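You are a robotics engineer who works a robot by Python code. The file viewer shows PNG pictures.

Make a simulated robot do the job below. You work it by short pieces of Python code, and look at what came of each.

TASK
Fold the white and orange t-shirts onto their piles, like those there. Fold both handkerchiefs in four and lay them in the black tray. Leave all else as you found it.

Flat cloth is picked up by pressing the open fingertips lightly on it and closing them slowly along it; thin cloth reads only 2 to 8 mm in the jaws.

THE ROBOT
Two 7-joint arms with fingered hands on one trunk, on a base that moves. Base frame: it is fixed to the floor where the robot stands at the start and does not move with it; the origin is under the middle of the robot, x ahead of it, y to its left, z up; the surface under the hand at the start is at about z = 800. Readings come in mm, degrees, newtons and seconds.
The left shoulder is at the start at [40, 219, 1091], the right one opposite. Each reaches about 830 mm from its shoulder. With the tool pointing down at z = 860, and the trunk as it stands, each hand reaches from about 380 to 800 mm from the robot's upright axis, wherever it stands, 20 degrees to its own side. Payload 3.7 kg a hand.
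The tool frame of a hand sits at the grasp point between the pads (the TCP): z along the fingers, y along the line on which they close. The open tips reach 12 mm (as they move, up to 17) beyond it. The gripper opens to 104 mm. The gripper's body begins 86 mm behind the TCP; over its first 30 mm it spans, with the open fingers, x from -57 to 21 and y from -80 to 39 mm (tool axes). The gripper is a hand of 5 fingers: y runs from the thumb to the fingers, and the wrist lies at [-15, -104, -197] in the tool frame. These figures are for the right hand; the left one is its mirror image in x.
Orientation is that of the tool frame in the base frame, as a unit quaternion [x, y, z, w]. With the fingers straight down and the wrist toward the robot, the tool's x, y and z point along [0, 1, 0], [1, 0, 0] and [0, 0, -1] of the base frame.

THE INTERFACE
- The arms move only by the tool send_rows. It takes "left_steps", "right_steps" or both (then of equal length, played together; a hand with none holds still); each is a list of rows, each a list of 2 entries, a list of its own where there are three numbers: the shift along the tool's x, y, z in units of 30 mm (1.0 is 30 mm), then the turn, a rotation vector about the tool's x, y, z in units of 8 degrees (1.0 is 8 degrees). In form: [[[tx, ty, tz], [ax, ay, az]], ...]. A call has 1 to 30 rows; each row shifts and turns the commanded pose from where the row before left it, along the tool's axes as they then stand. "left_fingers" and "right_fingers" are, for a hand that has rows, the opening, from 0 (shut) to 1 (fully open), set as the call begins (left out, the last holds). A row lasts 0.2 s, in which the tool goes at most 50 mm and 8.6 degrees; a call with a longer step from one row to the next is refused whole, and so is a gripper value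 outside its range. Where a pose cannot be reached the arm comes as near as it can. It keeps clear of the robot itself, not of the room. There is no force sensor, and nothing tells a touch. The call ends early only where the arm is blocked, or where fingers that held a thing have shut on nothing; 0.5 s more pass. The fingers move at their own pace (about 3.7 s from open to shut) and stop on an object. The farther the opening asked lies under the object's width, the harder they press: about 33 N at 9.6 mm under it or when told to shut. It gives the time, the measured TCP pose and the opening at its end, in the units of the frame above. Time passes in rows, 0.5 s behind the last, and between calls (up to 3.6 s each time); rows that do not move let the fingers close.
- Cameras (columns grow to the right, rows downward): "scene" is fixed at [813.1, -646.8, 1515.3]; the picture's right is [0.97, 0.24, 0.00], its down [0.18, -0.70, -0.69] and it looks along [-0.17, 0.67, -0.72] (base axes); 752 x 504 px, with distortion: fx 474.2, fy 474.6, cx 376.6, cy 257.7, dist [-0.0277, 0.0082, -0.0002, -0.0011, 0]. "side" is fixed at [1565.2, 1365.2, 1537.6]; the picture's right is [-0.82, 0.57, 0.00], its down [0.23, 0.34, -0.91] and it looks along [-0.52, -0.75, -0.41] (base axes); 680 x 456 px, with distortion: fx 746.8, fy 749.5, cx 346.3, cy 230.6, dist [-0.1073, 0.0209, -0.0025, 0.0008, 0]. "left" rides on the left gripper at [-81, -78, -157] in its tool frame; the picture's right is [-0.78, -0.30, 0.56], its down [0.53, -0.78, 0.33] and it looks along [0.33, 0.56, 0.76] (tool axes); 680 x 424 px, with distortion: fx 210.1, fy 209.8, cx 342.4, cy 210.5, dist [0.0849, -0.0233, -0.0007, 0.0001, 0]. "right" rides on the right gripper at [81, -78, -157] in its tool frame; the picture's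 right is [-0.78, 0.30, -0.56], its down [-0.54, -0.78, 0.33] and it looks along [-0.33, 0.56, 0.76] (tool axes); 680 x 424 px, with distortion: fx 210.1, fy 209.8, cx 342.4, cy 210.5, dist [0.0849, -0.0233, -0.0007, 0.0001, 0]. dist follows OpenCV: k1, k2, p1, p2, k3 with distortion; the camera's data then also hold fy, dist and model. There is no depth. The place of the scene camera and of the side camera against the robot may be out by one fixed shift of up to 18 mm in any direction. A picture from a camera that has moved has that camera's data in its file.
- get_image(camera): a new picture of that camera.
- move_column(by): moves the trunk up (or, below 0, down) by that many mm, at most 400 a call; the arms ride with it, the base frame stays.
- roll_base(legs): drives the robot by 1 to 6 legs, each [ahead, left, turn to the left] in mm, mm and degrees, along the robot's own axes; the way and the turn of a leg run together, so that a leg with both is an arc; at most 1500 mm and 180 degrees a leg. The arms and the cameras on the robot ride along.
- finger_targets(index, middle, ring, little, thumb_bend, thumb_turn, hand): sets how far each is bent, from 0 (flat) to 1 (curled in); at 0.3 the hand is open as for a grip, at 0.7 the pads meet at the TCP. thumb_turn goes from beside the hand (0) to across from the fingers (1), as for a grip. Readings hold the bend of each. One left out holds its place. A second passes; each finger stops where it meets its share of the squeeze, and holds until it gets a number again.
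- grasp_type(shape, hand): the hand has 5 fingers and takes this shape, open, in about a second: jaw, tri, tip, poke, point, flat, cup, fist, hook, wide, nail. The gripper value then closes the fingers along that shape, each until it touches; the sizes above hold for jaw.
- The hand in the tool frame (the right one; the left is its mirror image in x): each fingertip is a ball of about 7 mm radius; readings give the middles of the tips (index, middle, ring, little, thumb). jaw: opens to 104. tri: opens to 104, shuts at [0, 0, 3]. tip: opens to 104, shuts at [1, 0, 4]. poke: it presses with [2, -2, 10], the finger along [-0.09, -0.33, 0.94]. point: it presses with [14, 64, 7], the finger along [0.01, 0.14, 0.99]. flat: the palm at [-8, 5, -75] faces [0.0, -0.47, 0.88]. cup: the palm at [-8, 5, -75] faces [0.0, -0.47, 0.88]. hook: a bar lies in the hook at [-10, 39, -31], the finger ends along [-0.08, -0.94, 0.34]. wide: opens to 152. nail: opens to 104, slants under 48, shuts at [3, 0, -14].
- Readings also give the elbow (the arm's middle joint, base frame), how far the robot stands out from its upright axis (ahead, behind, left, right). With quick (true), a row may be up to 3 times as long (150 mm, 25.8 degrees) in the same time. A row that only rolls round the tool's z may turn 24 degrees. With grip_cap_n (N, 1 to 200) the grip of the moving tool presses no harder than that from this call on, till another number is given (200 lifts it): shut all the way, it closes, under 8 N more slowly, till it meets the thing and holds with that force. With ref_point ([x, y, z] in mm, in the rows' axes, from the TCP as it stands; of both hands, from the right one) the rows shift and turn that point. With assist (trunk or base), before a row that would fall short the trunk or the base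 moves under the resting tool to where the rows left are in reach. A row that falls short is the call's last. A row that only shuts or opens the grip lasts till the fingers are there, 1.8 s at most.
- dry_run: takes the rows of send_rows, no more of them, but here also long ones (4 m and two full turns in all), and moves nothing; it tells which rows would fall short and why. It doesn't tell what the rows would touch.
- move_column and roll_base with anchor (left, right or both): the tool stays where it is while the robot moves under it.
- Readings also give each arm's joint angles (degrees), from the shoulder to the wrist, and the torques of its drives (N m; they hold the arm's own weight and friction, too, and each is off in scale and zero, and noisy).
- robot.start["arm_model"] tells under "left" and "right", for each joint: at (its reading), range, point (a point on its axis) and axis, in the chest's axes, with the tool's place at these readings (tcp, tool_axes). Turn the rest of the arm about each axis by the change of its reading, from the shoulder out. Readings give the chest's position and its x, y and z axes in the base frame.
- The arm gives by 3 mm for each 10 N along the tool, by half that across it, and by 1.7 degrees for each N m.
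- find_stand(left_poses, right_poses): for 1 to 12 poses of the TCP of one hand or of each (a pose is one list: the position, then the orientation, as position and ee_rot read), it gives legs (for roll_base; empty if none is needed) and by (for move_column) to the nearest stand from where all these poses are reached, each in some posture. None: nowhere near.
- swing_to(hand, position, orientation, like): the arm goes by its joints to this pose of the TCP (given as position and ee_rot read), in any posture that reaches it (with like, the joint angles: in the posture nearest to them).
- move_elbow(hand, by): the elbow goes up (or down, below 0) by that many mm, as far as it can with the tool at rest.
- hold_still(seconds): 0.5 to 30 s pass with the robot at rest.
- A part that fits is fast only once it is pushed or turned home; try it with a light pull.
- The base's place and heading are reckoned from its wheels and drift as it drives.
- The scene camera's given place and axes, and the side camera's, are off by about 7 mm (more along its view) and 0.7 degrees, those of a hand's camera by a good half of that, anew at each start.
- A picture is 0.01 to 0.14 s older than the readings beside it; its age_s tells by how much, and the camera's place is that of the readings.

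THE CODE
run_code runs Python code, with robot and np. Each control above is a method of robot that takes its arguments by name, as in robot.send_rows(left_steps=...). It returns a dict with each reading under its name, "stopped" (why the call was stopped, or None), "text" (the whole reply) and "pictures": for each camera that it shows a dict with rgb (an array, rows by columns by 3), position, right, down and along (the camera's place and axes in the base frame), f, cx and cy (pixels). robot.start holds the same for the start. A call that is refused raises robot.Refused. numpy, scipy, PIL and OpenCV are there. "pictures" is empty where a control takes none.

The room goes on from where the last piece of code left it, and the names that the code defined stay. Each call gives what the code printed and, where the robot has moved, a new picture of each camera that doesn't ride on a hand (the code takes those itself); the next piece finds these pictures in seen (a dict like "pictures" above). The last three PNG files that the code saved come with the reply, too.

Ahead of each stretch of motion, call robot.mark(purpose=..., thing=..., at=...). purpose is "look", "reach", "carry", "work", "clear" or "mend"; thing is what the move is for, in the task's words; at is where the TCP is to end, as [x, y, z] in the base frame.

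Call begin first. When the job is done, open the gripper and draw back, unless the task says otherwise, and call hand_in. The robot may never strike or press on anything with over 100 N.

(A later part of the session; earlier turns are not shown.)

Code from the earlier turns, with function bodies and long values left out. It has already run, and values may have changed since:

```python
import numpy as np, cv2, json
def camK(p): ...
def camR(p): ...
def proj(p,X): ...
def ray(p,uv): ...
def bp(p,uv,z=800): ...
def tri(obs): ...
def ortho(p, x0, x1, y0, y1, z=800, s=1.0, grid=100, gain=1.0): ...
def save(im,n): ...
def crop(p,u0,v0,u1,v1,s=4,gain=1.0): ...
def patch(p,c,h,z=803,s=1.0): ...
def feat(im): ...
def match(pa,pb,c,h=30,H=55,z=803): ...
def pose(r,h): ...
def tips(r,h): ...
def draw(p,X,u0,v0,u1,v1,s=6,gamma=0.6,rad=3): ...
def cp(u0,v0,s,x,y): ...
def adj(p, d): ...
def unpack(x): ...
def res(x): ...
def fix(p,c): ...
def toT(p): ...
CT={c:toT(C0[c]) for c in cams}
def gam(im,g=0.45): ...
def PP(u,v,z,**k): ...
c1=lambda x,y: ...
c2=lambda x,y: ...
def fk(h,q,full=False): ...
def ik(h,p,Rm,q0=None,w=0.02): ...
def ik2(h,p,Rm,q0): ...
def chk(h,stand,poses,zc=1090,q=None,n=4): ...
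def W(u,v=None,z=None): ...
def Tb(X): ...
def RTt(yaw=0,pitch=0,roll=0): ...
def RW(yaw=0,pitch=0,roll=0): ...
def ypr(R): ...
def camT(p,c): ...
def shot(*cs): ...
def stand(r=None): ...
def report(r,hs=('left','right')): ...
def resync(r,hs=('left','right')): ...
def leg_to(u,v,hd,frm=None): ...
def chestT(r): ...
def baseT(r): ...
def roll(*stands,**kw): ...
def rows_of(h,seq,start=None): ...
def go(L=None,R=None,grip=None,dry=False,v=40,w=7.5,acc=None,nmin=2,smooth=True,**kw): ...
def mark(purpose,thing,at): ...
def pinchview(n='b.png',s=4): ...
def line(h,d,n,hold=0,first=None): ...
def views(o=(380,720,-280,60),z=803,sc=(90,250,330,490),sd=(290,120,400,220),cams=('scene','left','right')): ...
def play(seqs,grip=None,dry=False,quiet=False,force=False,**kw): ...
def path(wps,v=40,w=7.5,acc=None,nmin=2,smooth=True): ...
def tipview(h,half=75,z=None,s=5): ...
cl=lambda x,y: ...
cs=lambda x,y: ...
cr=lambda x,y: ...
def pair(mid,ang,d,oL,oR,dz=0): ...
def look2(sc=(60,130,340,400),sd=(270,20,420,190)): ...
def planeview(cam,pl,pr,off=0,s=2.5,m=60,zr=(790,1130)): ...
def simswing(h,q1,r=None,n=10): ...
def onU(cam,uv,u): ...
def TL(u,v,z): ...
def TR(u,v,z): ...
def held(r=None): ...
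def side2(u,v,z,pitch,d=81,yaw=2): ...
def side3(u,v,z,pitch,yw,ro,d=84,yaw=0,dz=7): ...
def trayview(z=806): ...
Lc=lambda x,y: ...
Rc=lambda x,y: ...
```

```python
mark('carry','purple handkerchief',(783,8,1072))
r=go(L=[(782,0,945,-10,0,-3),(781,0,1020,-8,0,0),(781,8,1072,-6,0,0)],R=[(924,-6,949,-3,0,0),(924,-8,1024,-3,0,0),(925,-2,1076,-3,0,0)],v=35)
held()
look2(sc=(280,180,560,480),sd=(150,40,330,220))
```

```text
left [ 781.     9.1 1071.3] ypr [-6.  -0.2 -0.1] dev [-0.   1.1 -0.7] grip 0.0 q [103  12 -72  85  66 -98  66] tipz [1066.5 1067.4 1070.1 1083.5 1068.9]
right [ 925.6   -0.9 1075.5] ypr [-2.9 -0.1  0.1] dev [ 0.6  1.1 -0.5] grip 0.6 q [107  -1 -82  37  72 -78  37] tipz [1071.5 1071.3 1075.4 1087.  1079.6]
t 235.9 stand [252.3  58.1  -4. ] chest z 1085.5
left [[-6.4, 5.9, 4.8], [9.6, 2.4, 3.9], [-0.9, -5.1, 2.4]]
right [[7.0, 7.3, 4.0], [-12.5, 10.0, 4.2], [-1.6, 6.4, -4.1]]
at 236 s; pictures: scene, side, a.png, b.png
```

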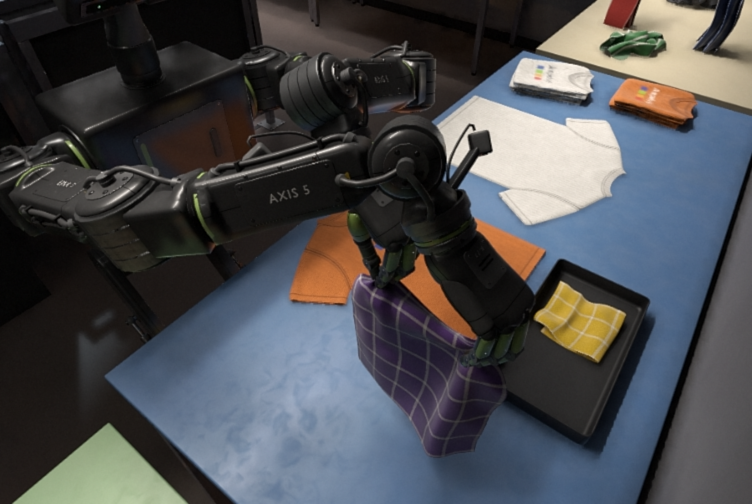

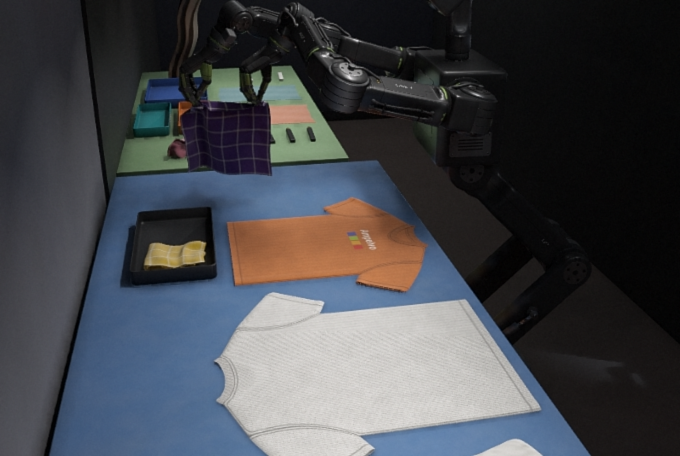

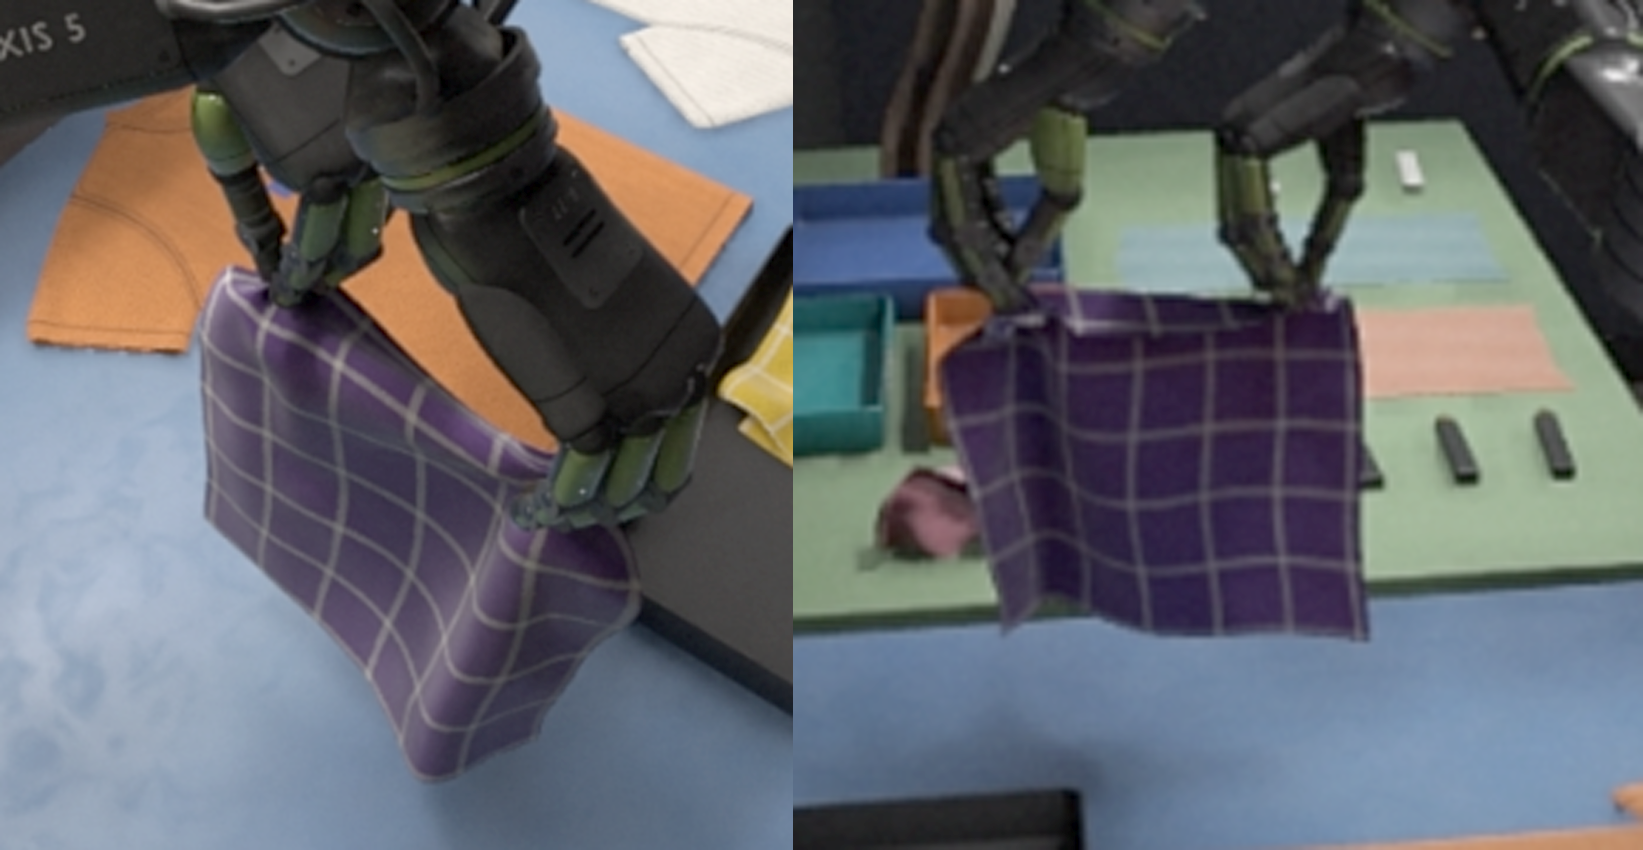

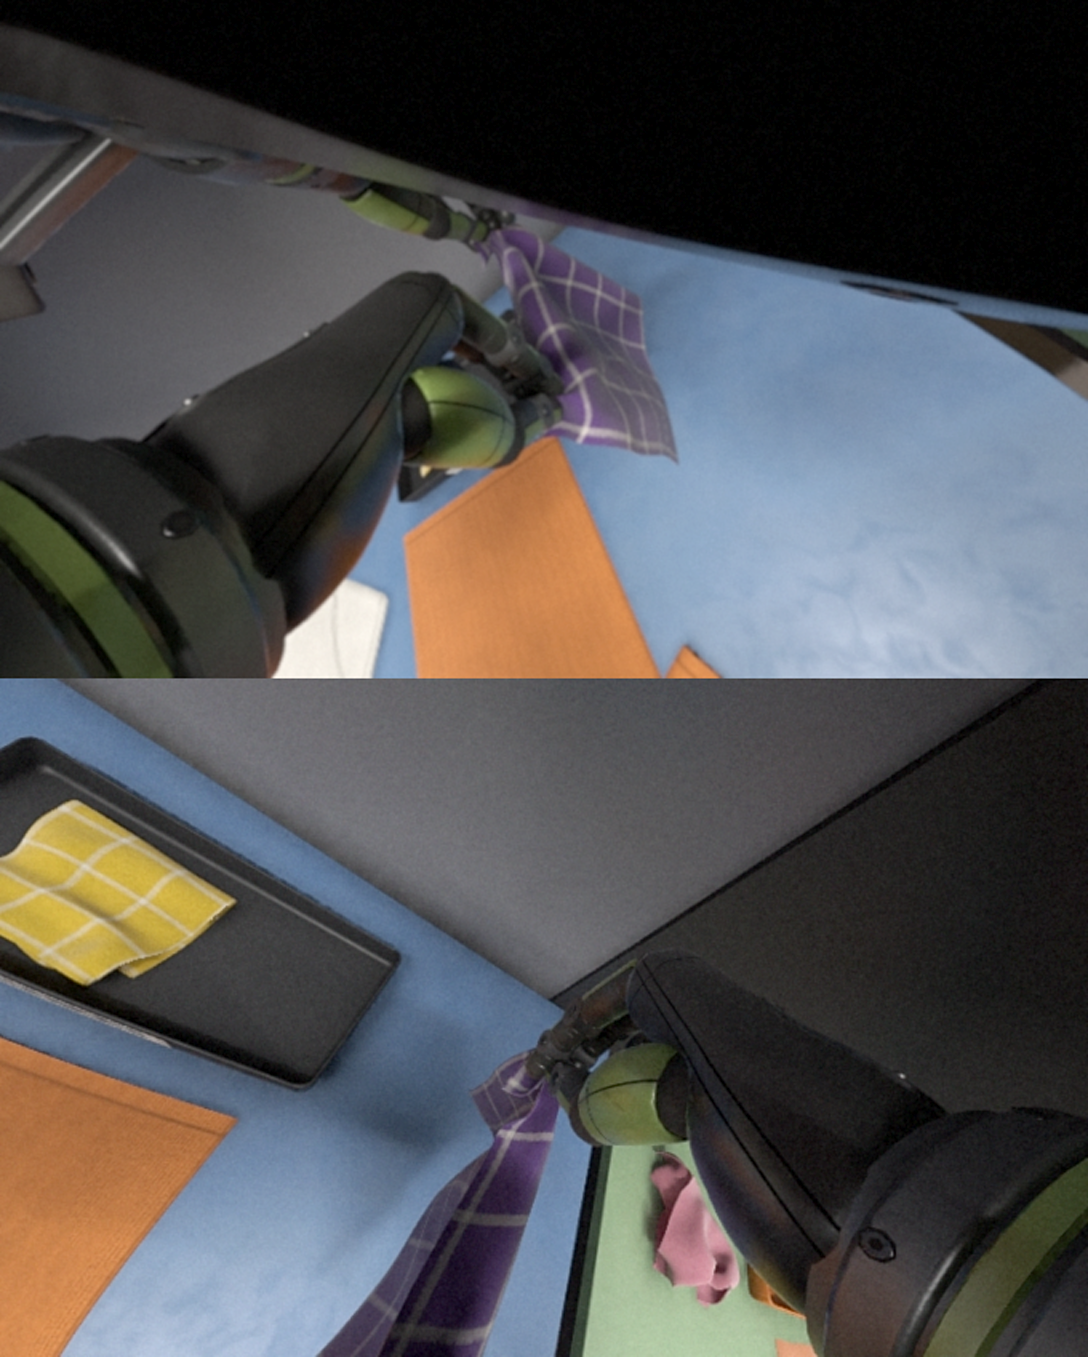

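```python
shot('scene','side','left')
S1=850/300; S2=850/180
for n,a,b in (('far',(542,737),(1003,630)),('ridge',(430,781),(1060,597)),('near',(207,518),(1367,640)),('mid',(320,615),(1216,634))):
    print(n,tri([(CT['scene'],cp(280,180,S1,*a)),(CT['side'],cp(150,40,S2,b[0]-793,b[1]))]))
print('near L',tri([(CT['left'],(678/1.6-.5,462/1.6-.5)),(CT['scene'],cp(280,180,S1,207,518))]))
```

```text
far (array([950.1 ,  -8.69, 878.13]), [4.614784265392506, 4.6147842653926645])
ridge (array([917.63, -58.27, 877.54]), [4.924736579122227, 4.924736579122024])
near (array([744.52,  -2.67, 860.5 ]), [1.0802455417547876, 1.0802455417546908])
mid (array([828.69, -14.8 , 865.38]), [0.05560262983137518, 0.055602629831267195])
near L (array([749.5 ,  -2.2 , 871.32]), [5.352950635232454, 5.352950635232278])
at 240 s; pictures: none, as the robot has not moved
```

```python
mark('carry','purple handkerchief',(409,-57,1072))
r=roll((-124,-45,0))
look2(sc=(60,130,340,400),sd=(290,30,440,200))
save(np.hstack([ortho(CT[c],330,1050,-300,400,z=802,s=0.8,grid=100) for c in ('scene','left','right')]),'c.png')
```

```text
left [ 411.7  -57.1 1071.4] ypr [-1.9 -0.1 -0.2] dev [0. 0. 0.] grip 0.0 q [103  12 -72  85  66 -98  66] tipz [1066.6 1067.5 1070.2 1083.6 1069. ]
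right [ 556.6  -56.4 1075.5] ypr [ 1.3 -0.   0. ] dev [0. 0. 0.] grip 0.6 q [107  -1 -82  37  72 -78  38] tipz [1071.5 1071.3 1075.4 1087.1 1079.6]
t 243.3 stand [-118.3  -44.9    0.3] chest z 1085.7
at 244 s; pictures: scene, side, a.png, b.png, c.png
```

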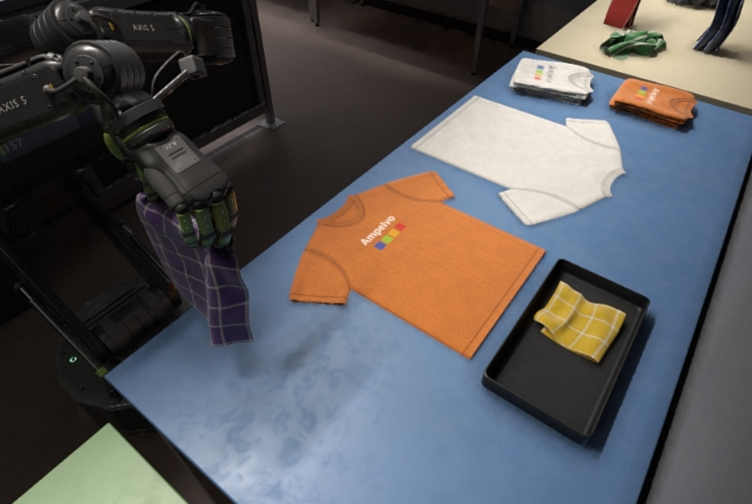

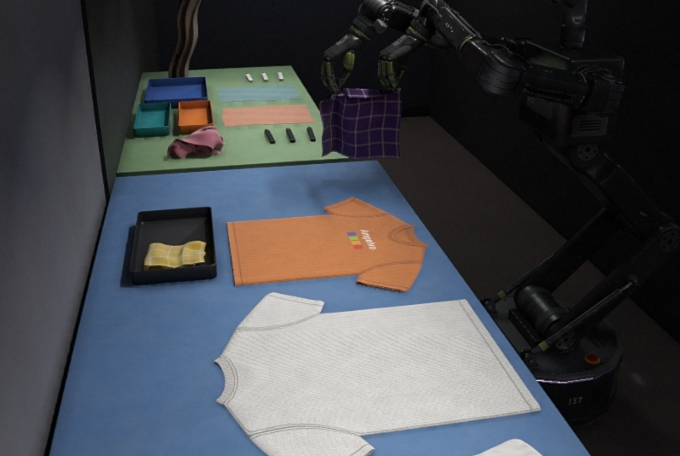

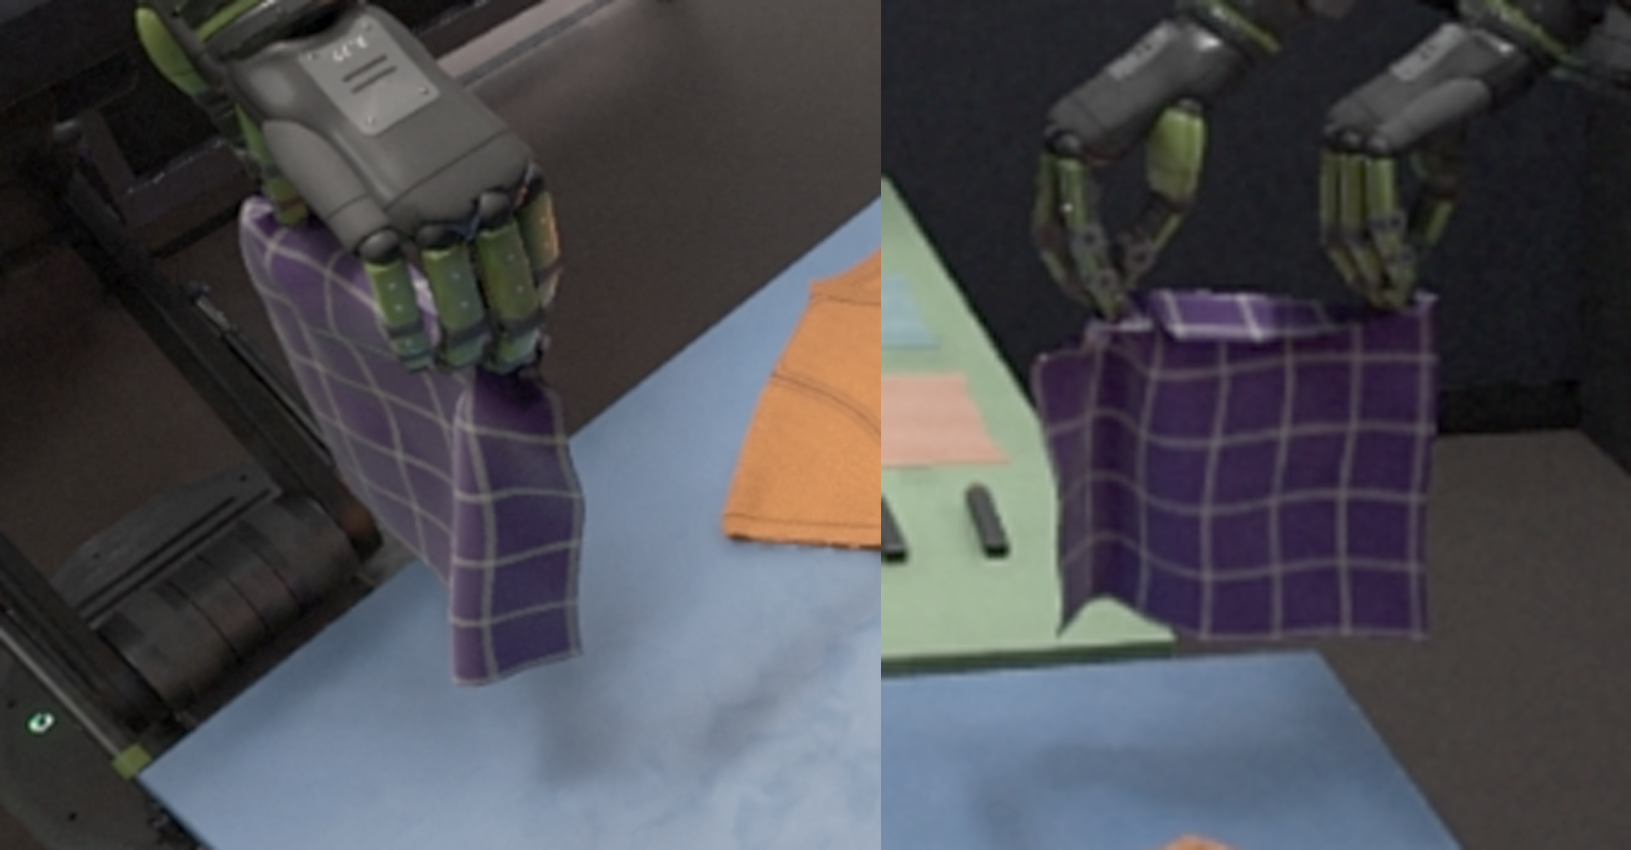

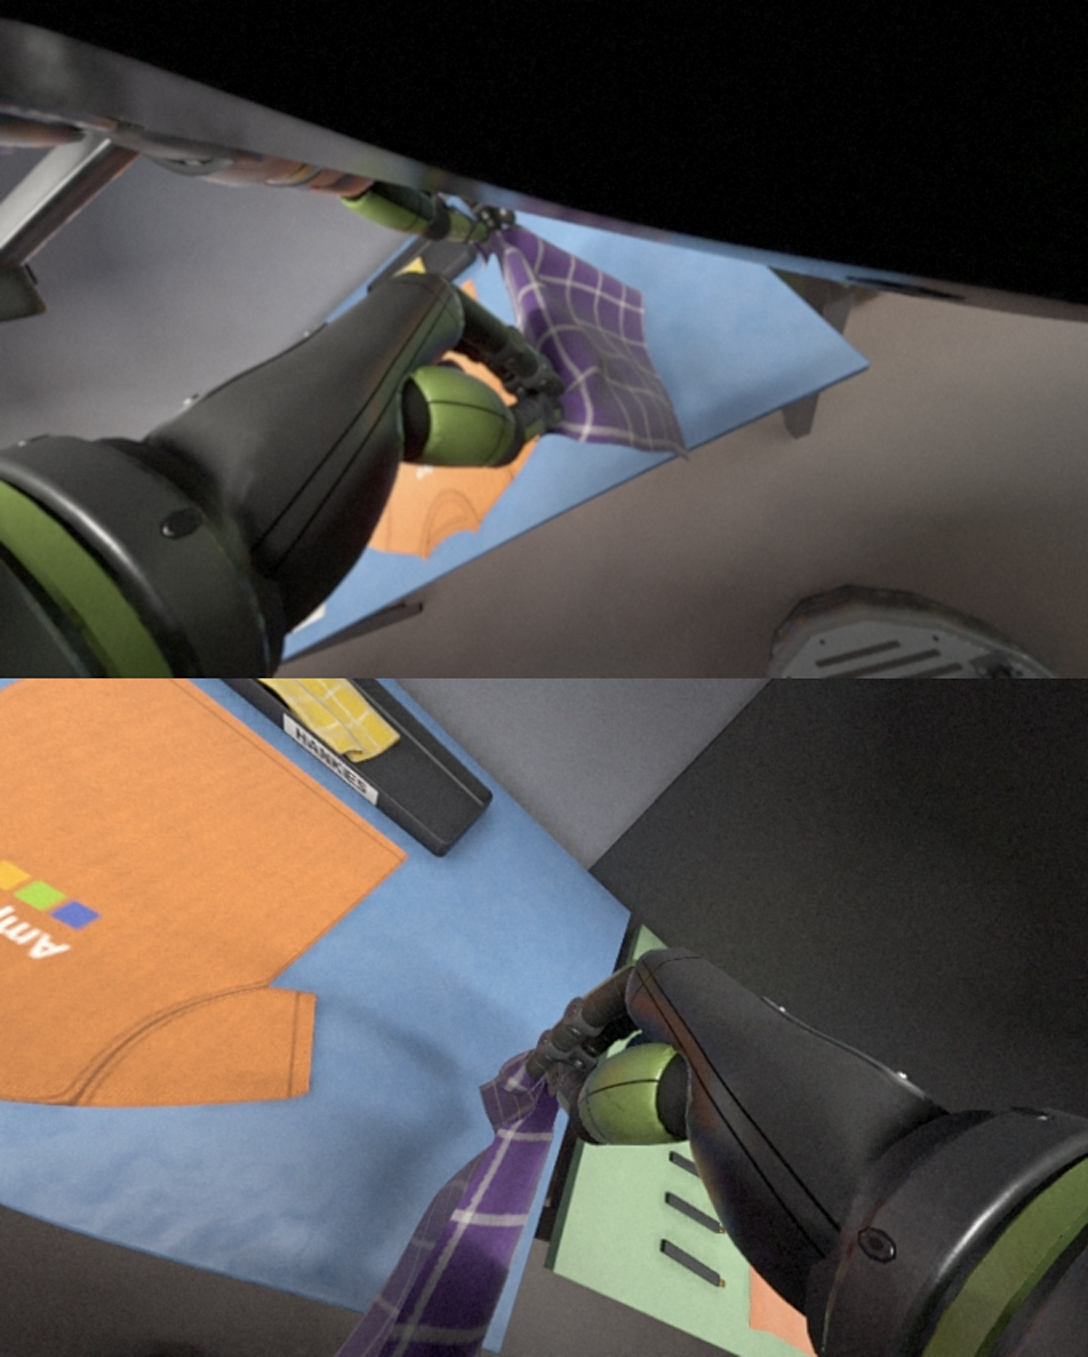

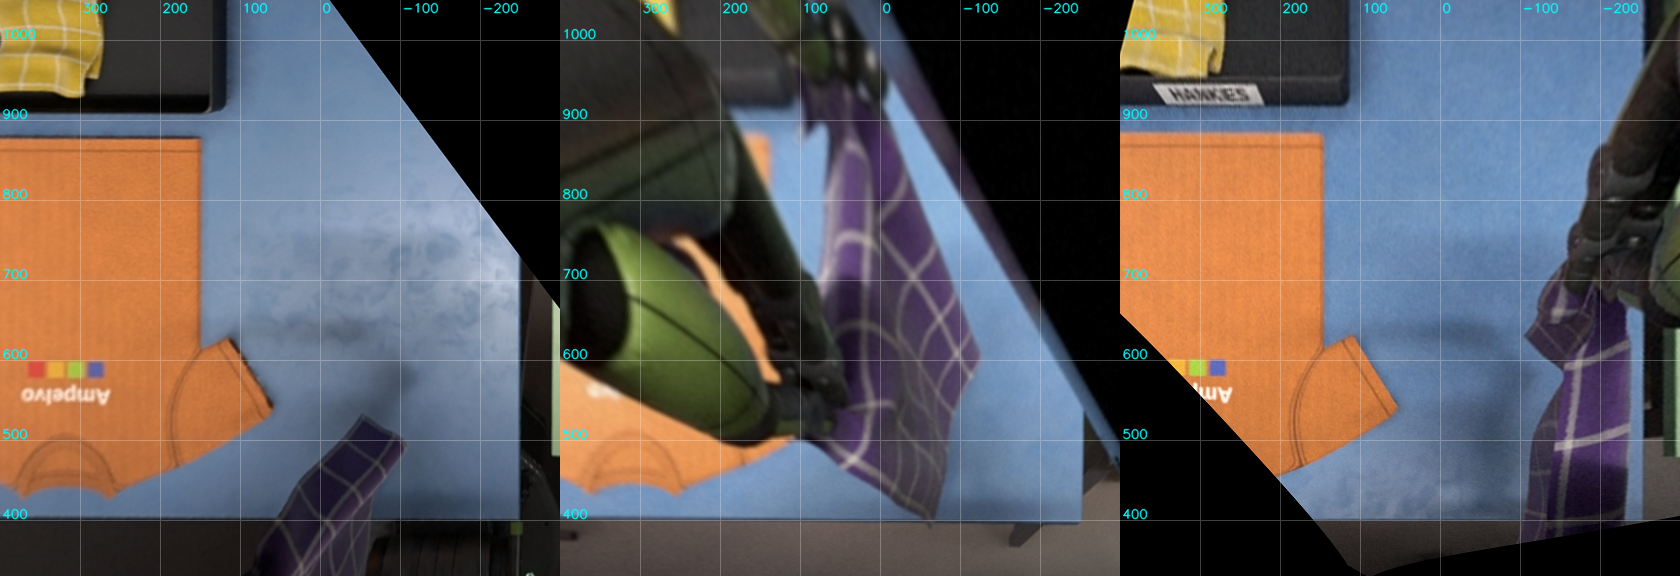

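```python
prof=[(413,-5,22),(411,-18,-5),(407,-52,-18),(404,-87,-45),(402,-120,-80)]
Ls=[(u,v,1009+dz,-9,0,-5) for u,v,dz in prof]; Rs=[(u+146,v+3,1004+dz,0,0,0) for u,v,dz in prof]
mark('work','purple handkerchief',Ls[-1])
r=go(L=Ls,R=Rs,v=18)
views(o=(330,680,-280,60),sc=(90,250,330,490),sd=(290,100,420,220))
```

```text
left [ 402.3 -119.2  929.4] ypr [-8.7 -0.1 -4.9] dev [0.3 0.8 0.4] grip 0.0 q [ 87  10 -79  91  54 -84  72] tipz [925.2 924.7 925.9 938.  927.1]
right [ 547.8 -117.2  924.4] ypr [0.2 0.3 0.2] dev [-0.2 -0.2  0.4] grip 0.3 q [ 93  17 -88  66  63 -69  53] tipz [920.5 920.2 924.2 935.9 928.5]
t 248.3 stand [-118.3  -44.9    0.3] chest z 1084.6
at 249 s; pictures: scene, side, b.png, a.png, c.png
```

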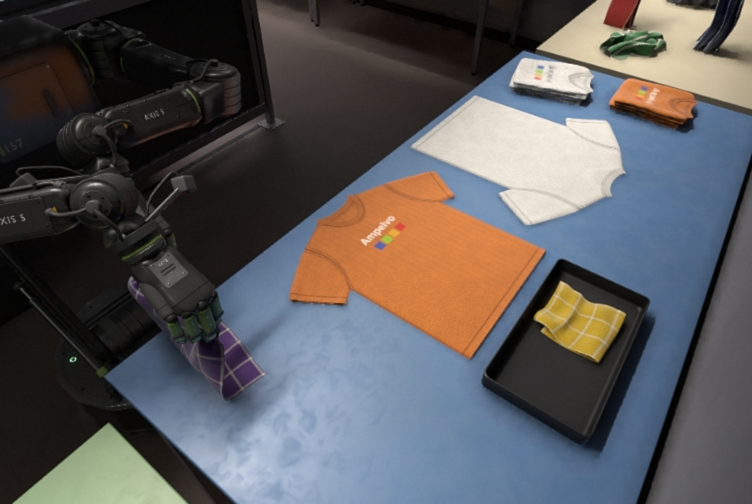

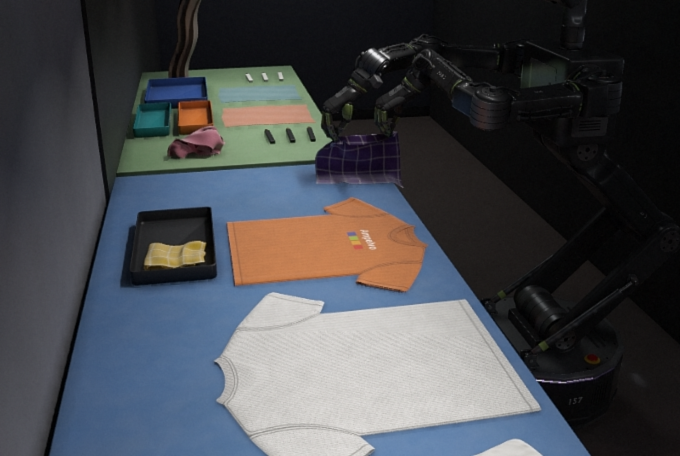

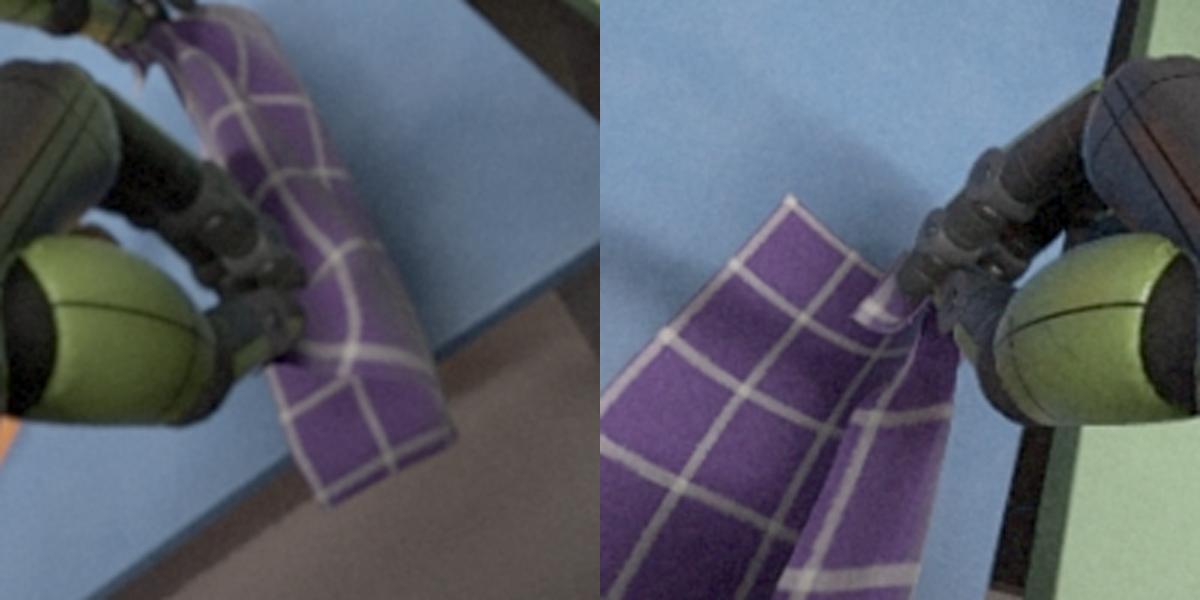

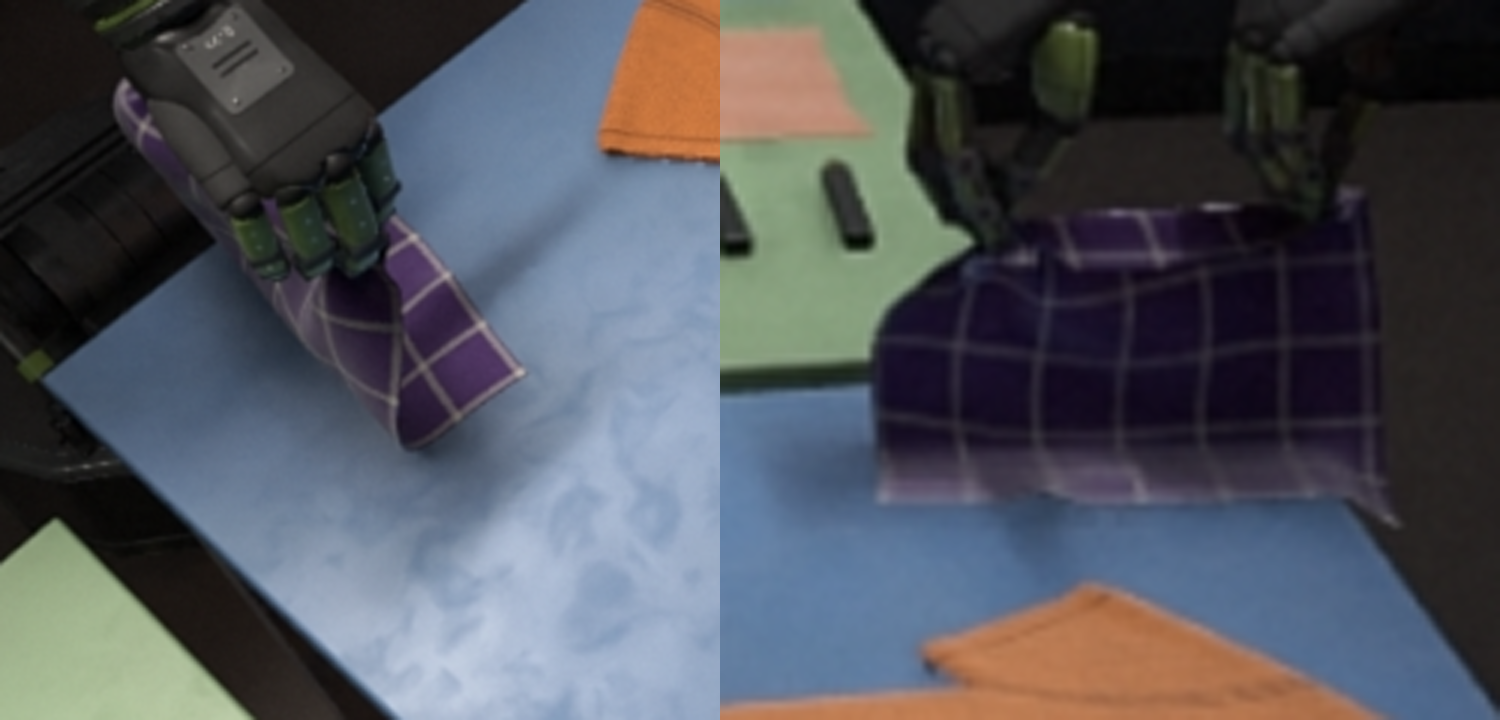

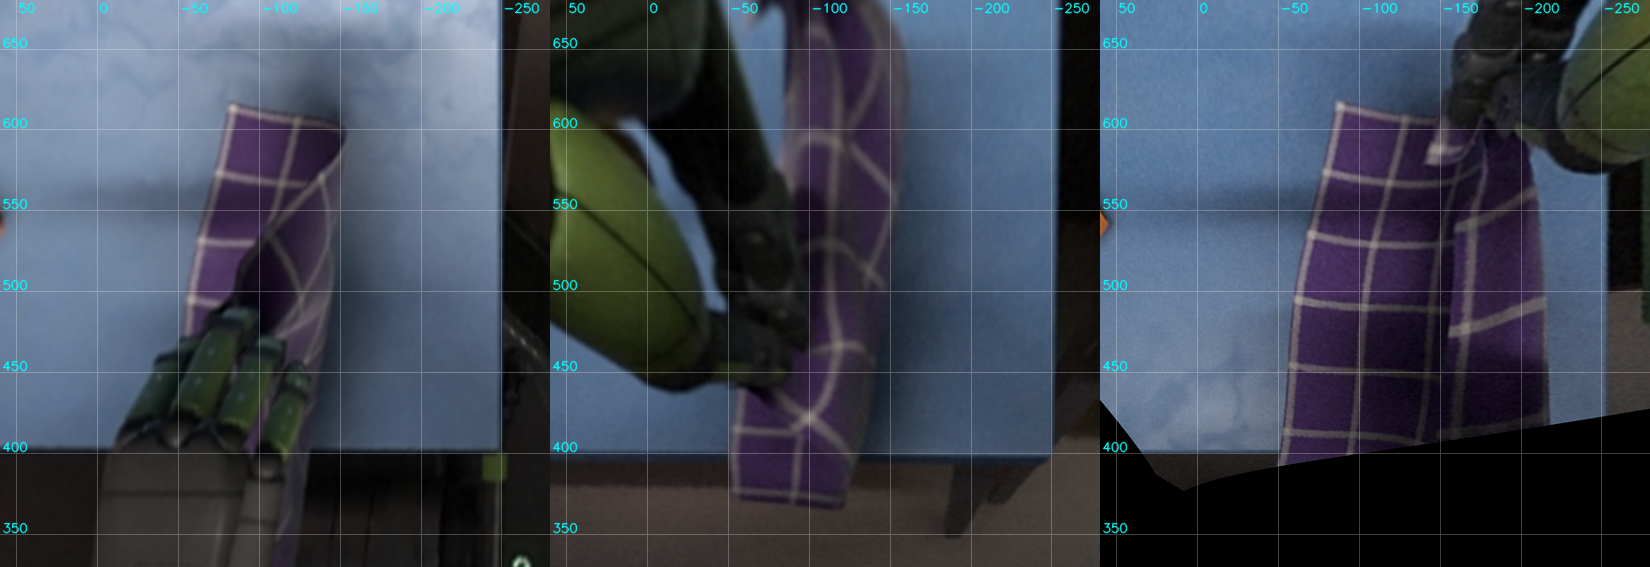

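```python
Ls=[(399,-152,900),(398,-166,882),(404,-135,868),(410,-102,846),(413,-80,820)]
Rs=[(546,-168,896),(544,-188,880),(550,-157,868),(557,-124,848),(560,-101,824)]
mark('work','purple handkerchief',Ls[-1])
r=go(L=[p+(-10,0,-5) for p in Ls],R=[p+(-5,0,0) for p in Rs],v=18)
views(o=(330,680,-280,60),sc=(90,250,330,490),sd=(290,100,420,220))
```

```text
left [412.9 -79.3 819.6] ypr [-10.2  -0.   -5.1] dev [-0.1  0.7 -0.4] grip 0.0 q [ 77  17 -86  94  44 -72  72] tipz [815.4 814.9 816.  828.1 817.2]
right [ 559.9 -100.7  824.4] ypr [-4.9  0.1 -0.1] dev [-0.1  0.3  0.4] grip 0.3 q [ 85  11 -93  57  56 -63  61] tipz [820.4 820.2 824.3 836.1 827.9]
t 251.5 stand [-118.3  -44.9    0.3] chest z 1085.7
at 252 s; pictures: scene, side, b.png, a.png, c.png
```

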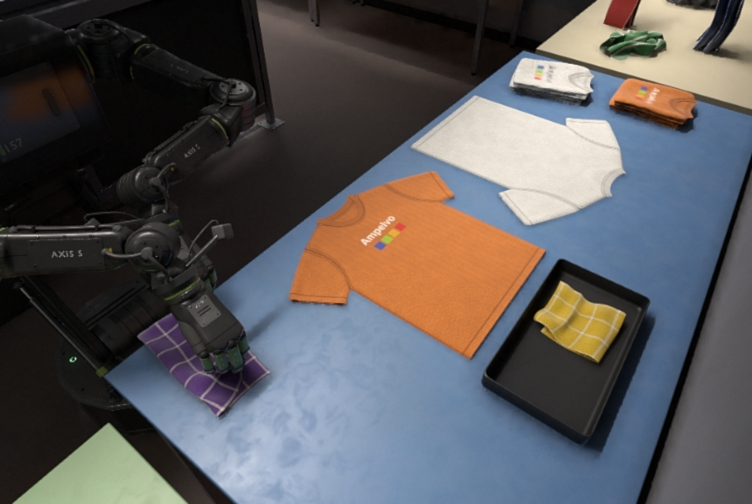

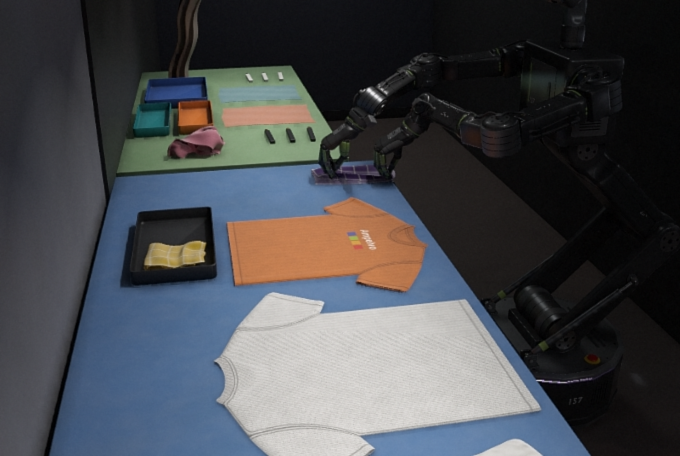

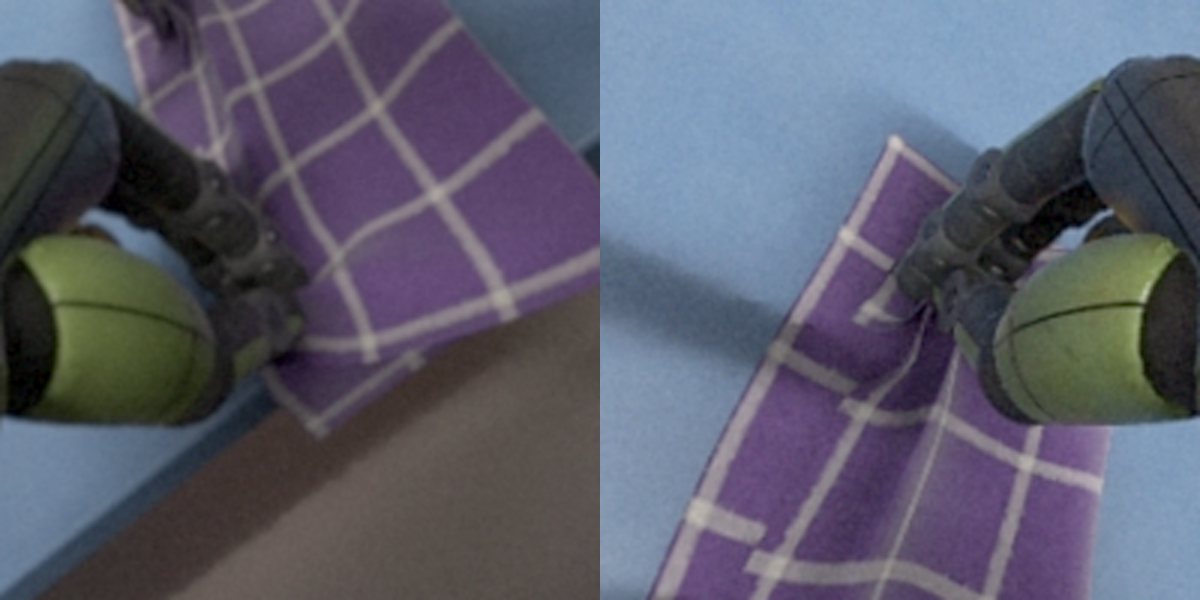

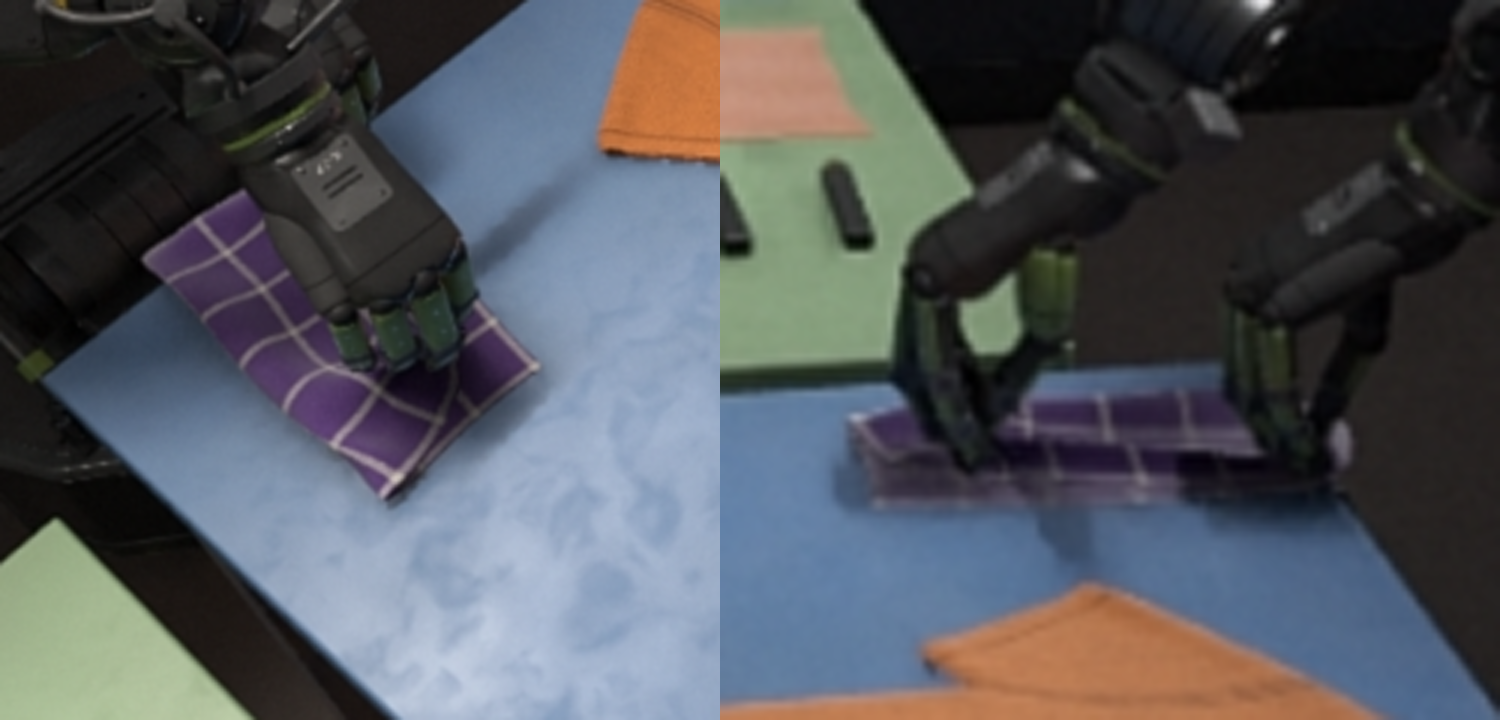

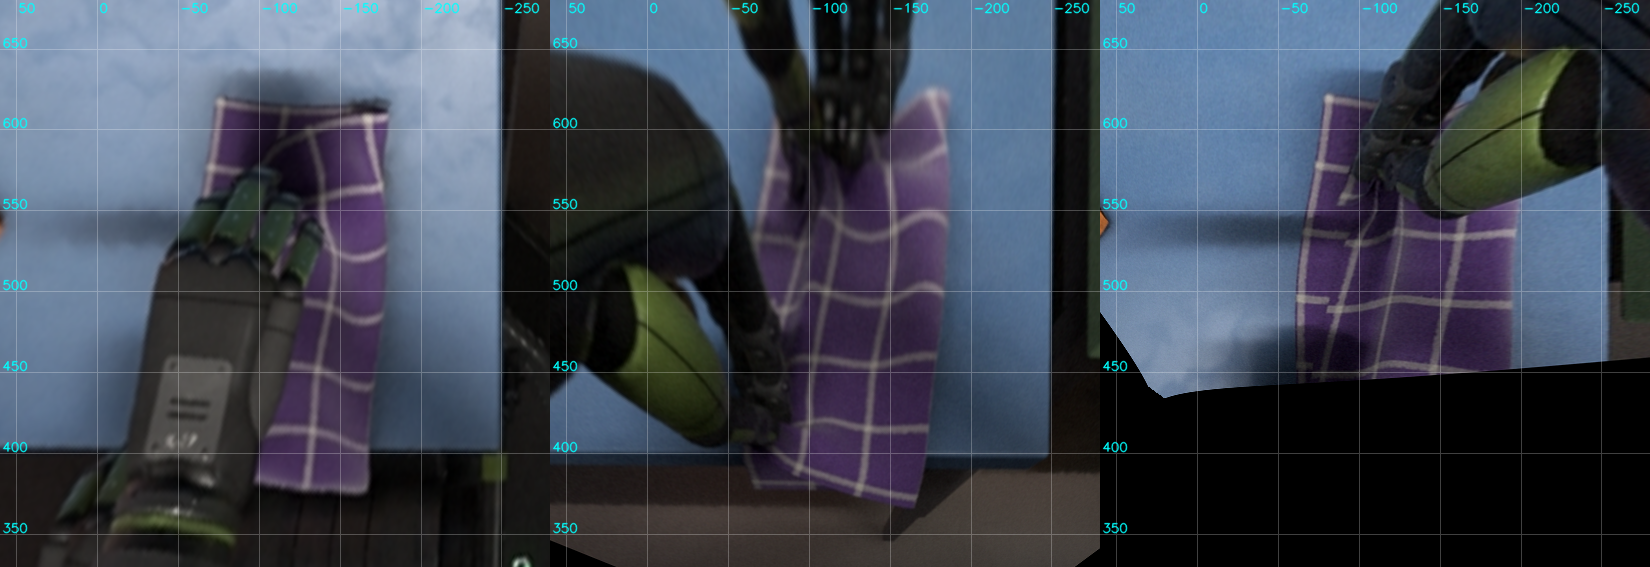

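```python
mark('clear','purple handkerchief',(385,-72,865))
r=play({'left':line('left',(-14,1,-2),6,hold=1),'right':line('right',(17,-4,-1),6,hold=1)},grip=36)
r=go(L=[(397,-77,838,-10,3,-5),(380,-72,865,-10,15,-7)],R=[(577,-106,845,-4,2,0),(560,-150,885,3,12,4)],v=25)
views(o=(330,680,-280,60),sc=(90,250,330,490),sd=(290,100,420,220))
```

```text
left [399.2 -78.9 817.7] ypr [-10.2   0.   -5. ] dev [ 0.2  0.1 -0.3] grip 36.5 q [ 76  18 -86  97  43 -74  74] tipz [814.3 813.1 815.  826.1 814.5]
right [ 576.8 -104.8  823. ] ypr [-4.9  0.1 -0.1] dev [-0.2  0.2  0. ] grip 36.0 q [ 84   8 -92  50  57 -60  56] tipz [819.  819.  823.  835.5 820.1]
t 253.8 stand [-118.3  -44.9    0.3] chest z 1085.7
left [380.1 -71.9 865.2] ypr [-10.2  14.9  -6.8] dev [0.1 0.1 0.2] grip 36.5 q [ 77  24 -87 114  27 -77  85] tipz [868.5 866.7 867.9 879.2 855.4]
right [ 559.7 -149.6  885. ] ypr [ 2.9 11.9  3.8] dev [-0.3  0.4  0. ] grip 36.0 q [ 88  28 -92  78  49 -54  62] tipz [886.7 885.4 888.5 900.3 876.8]
t 256.1 stand [-118.3  -44.9    0.3] chest z 1085.5
at 256 s; pictures: scene, side, b.png, a.png, c.png
```

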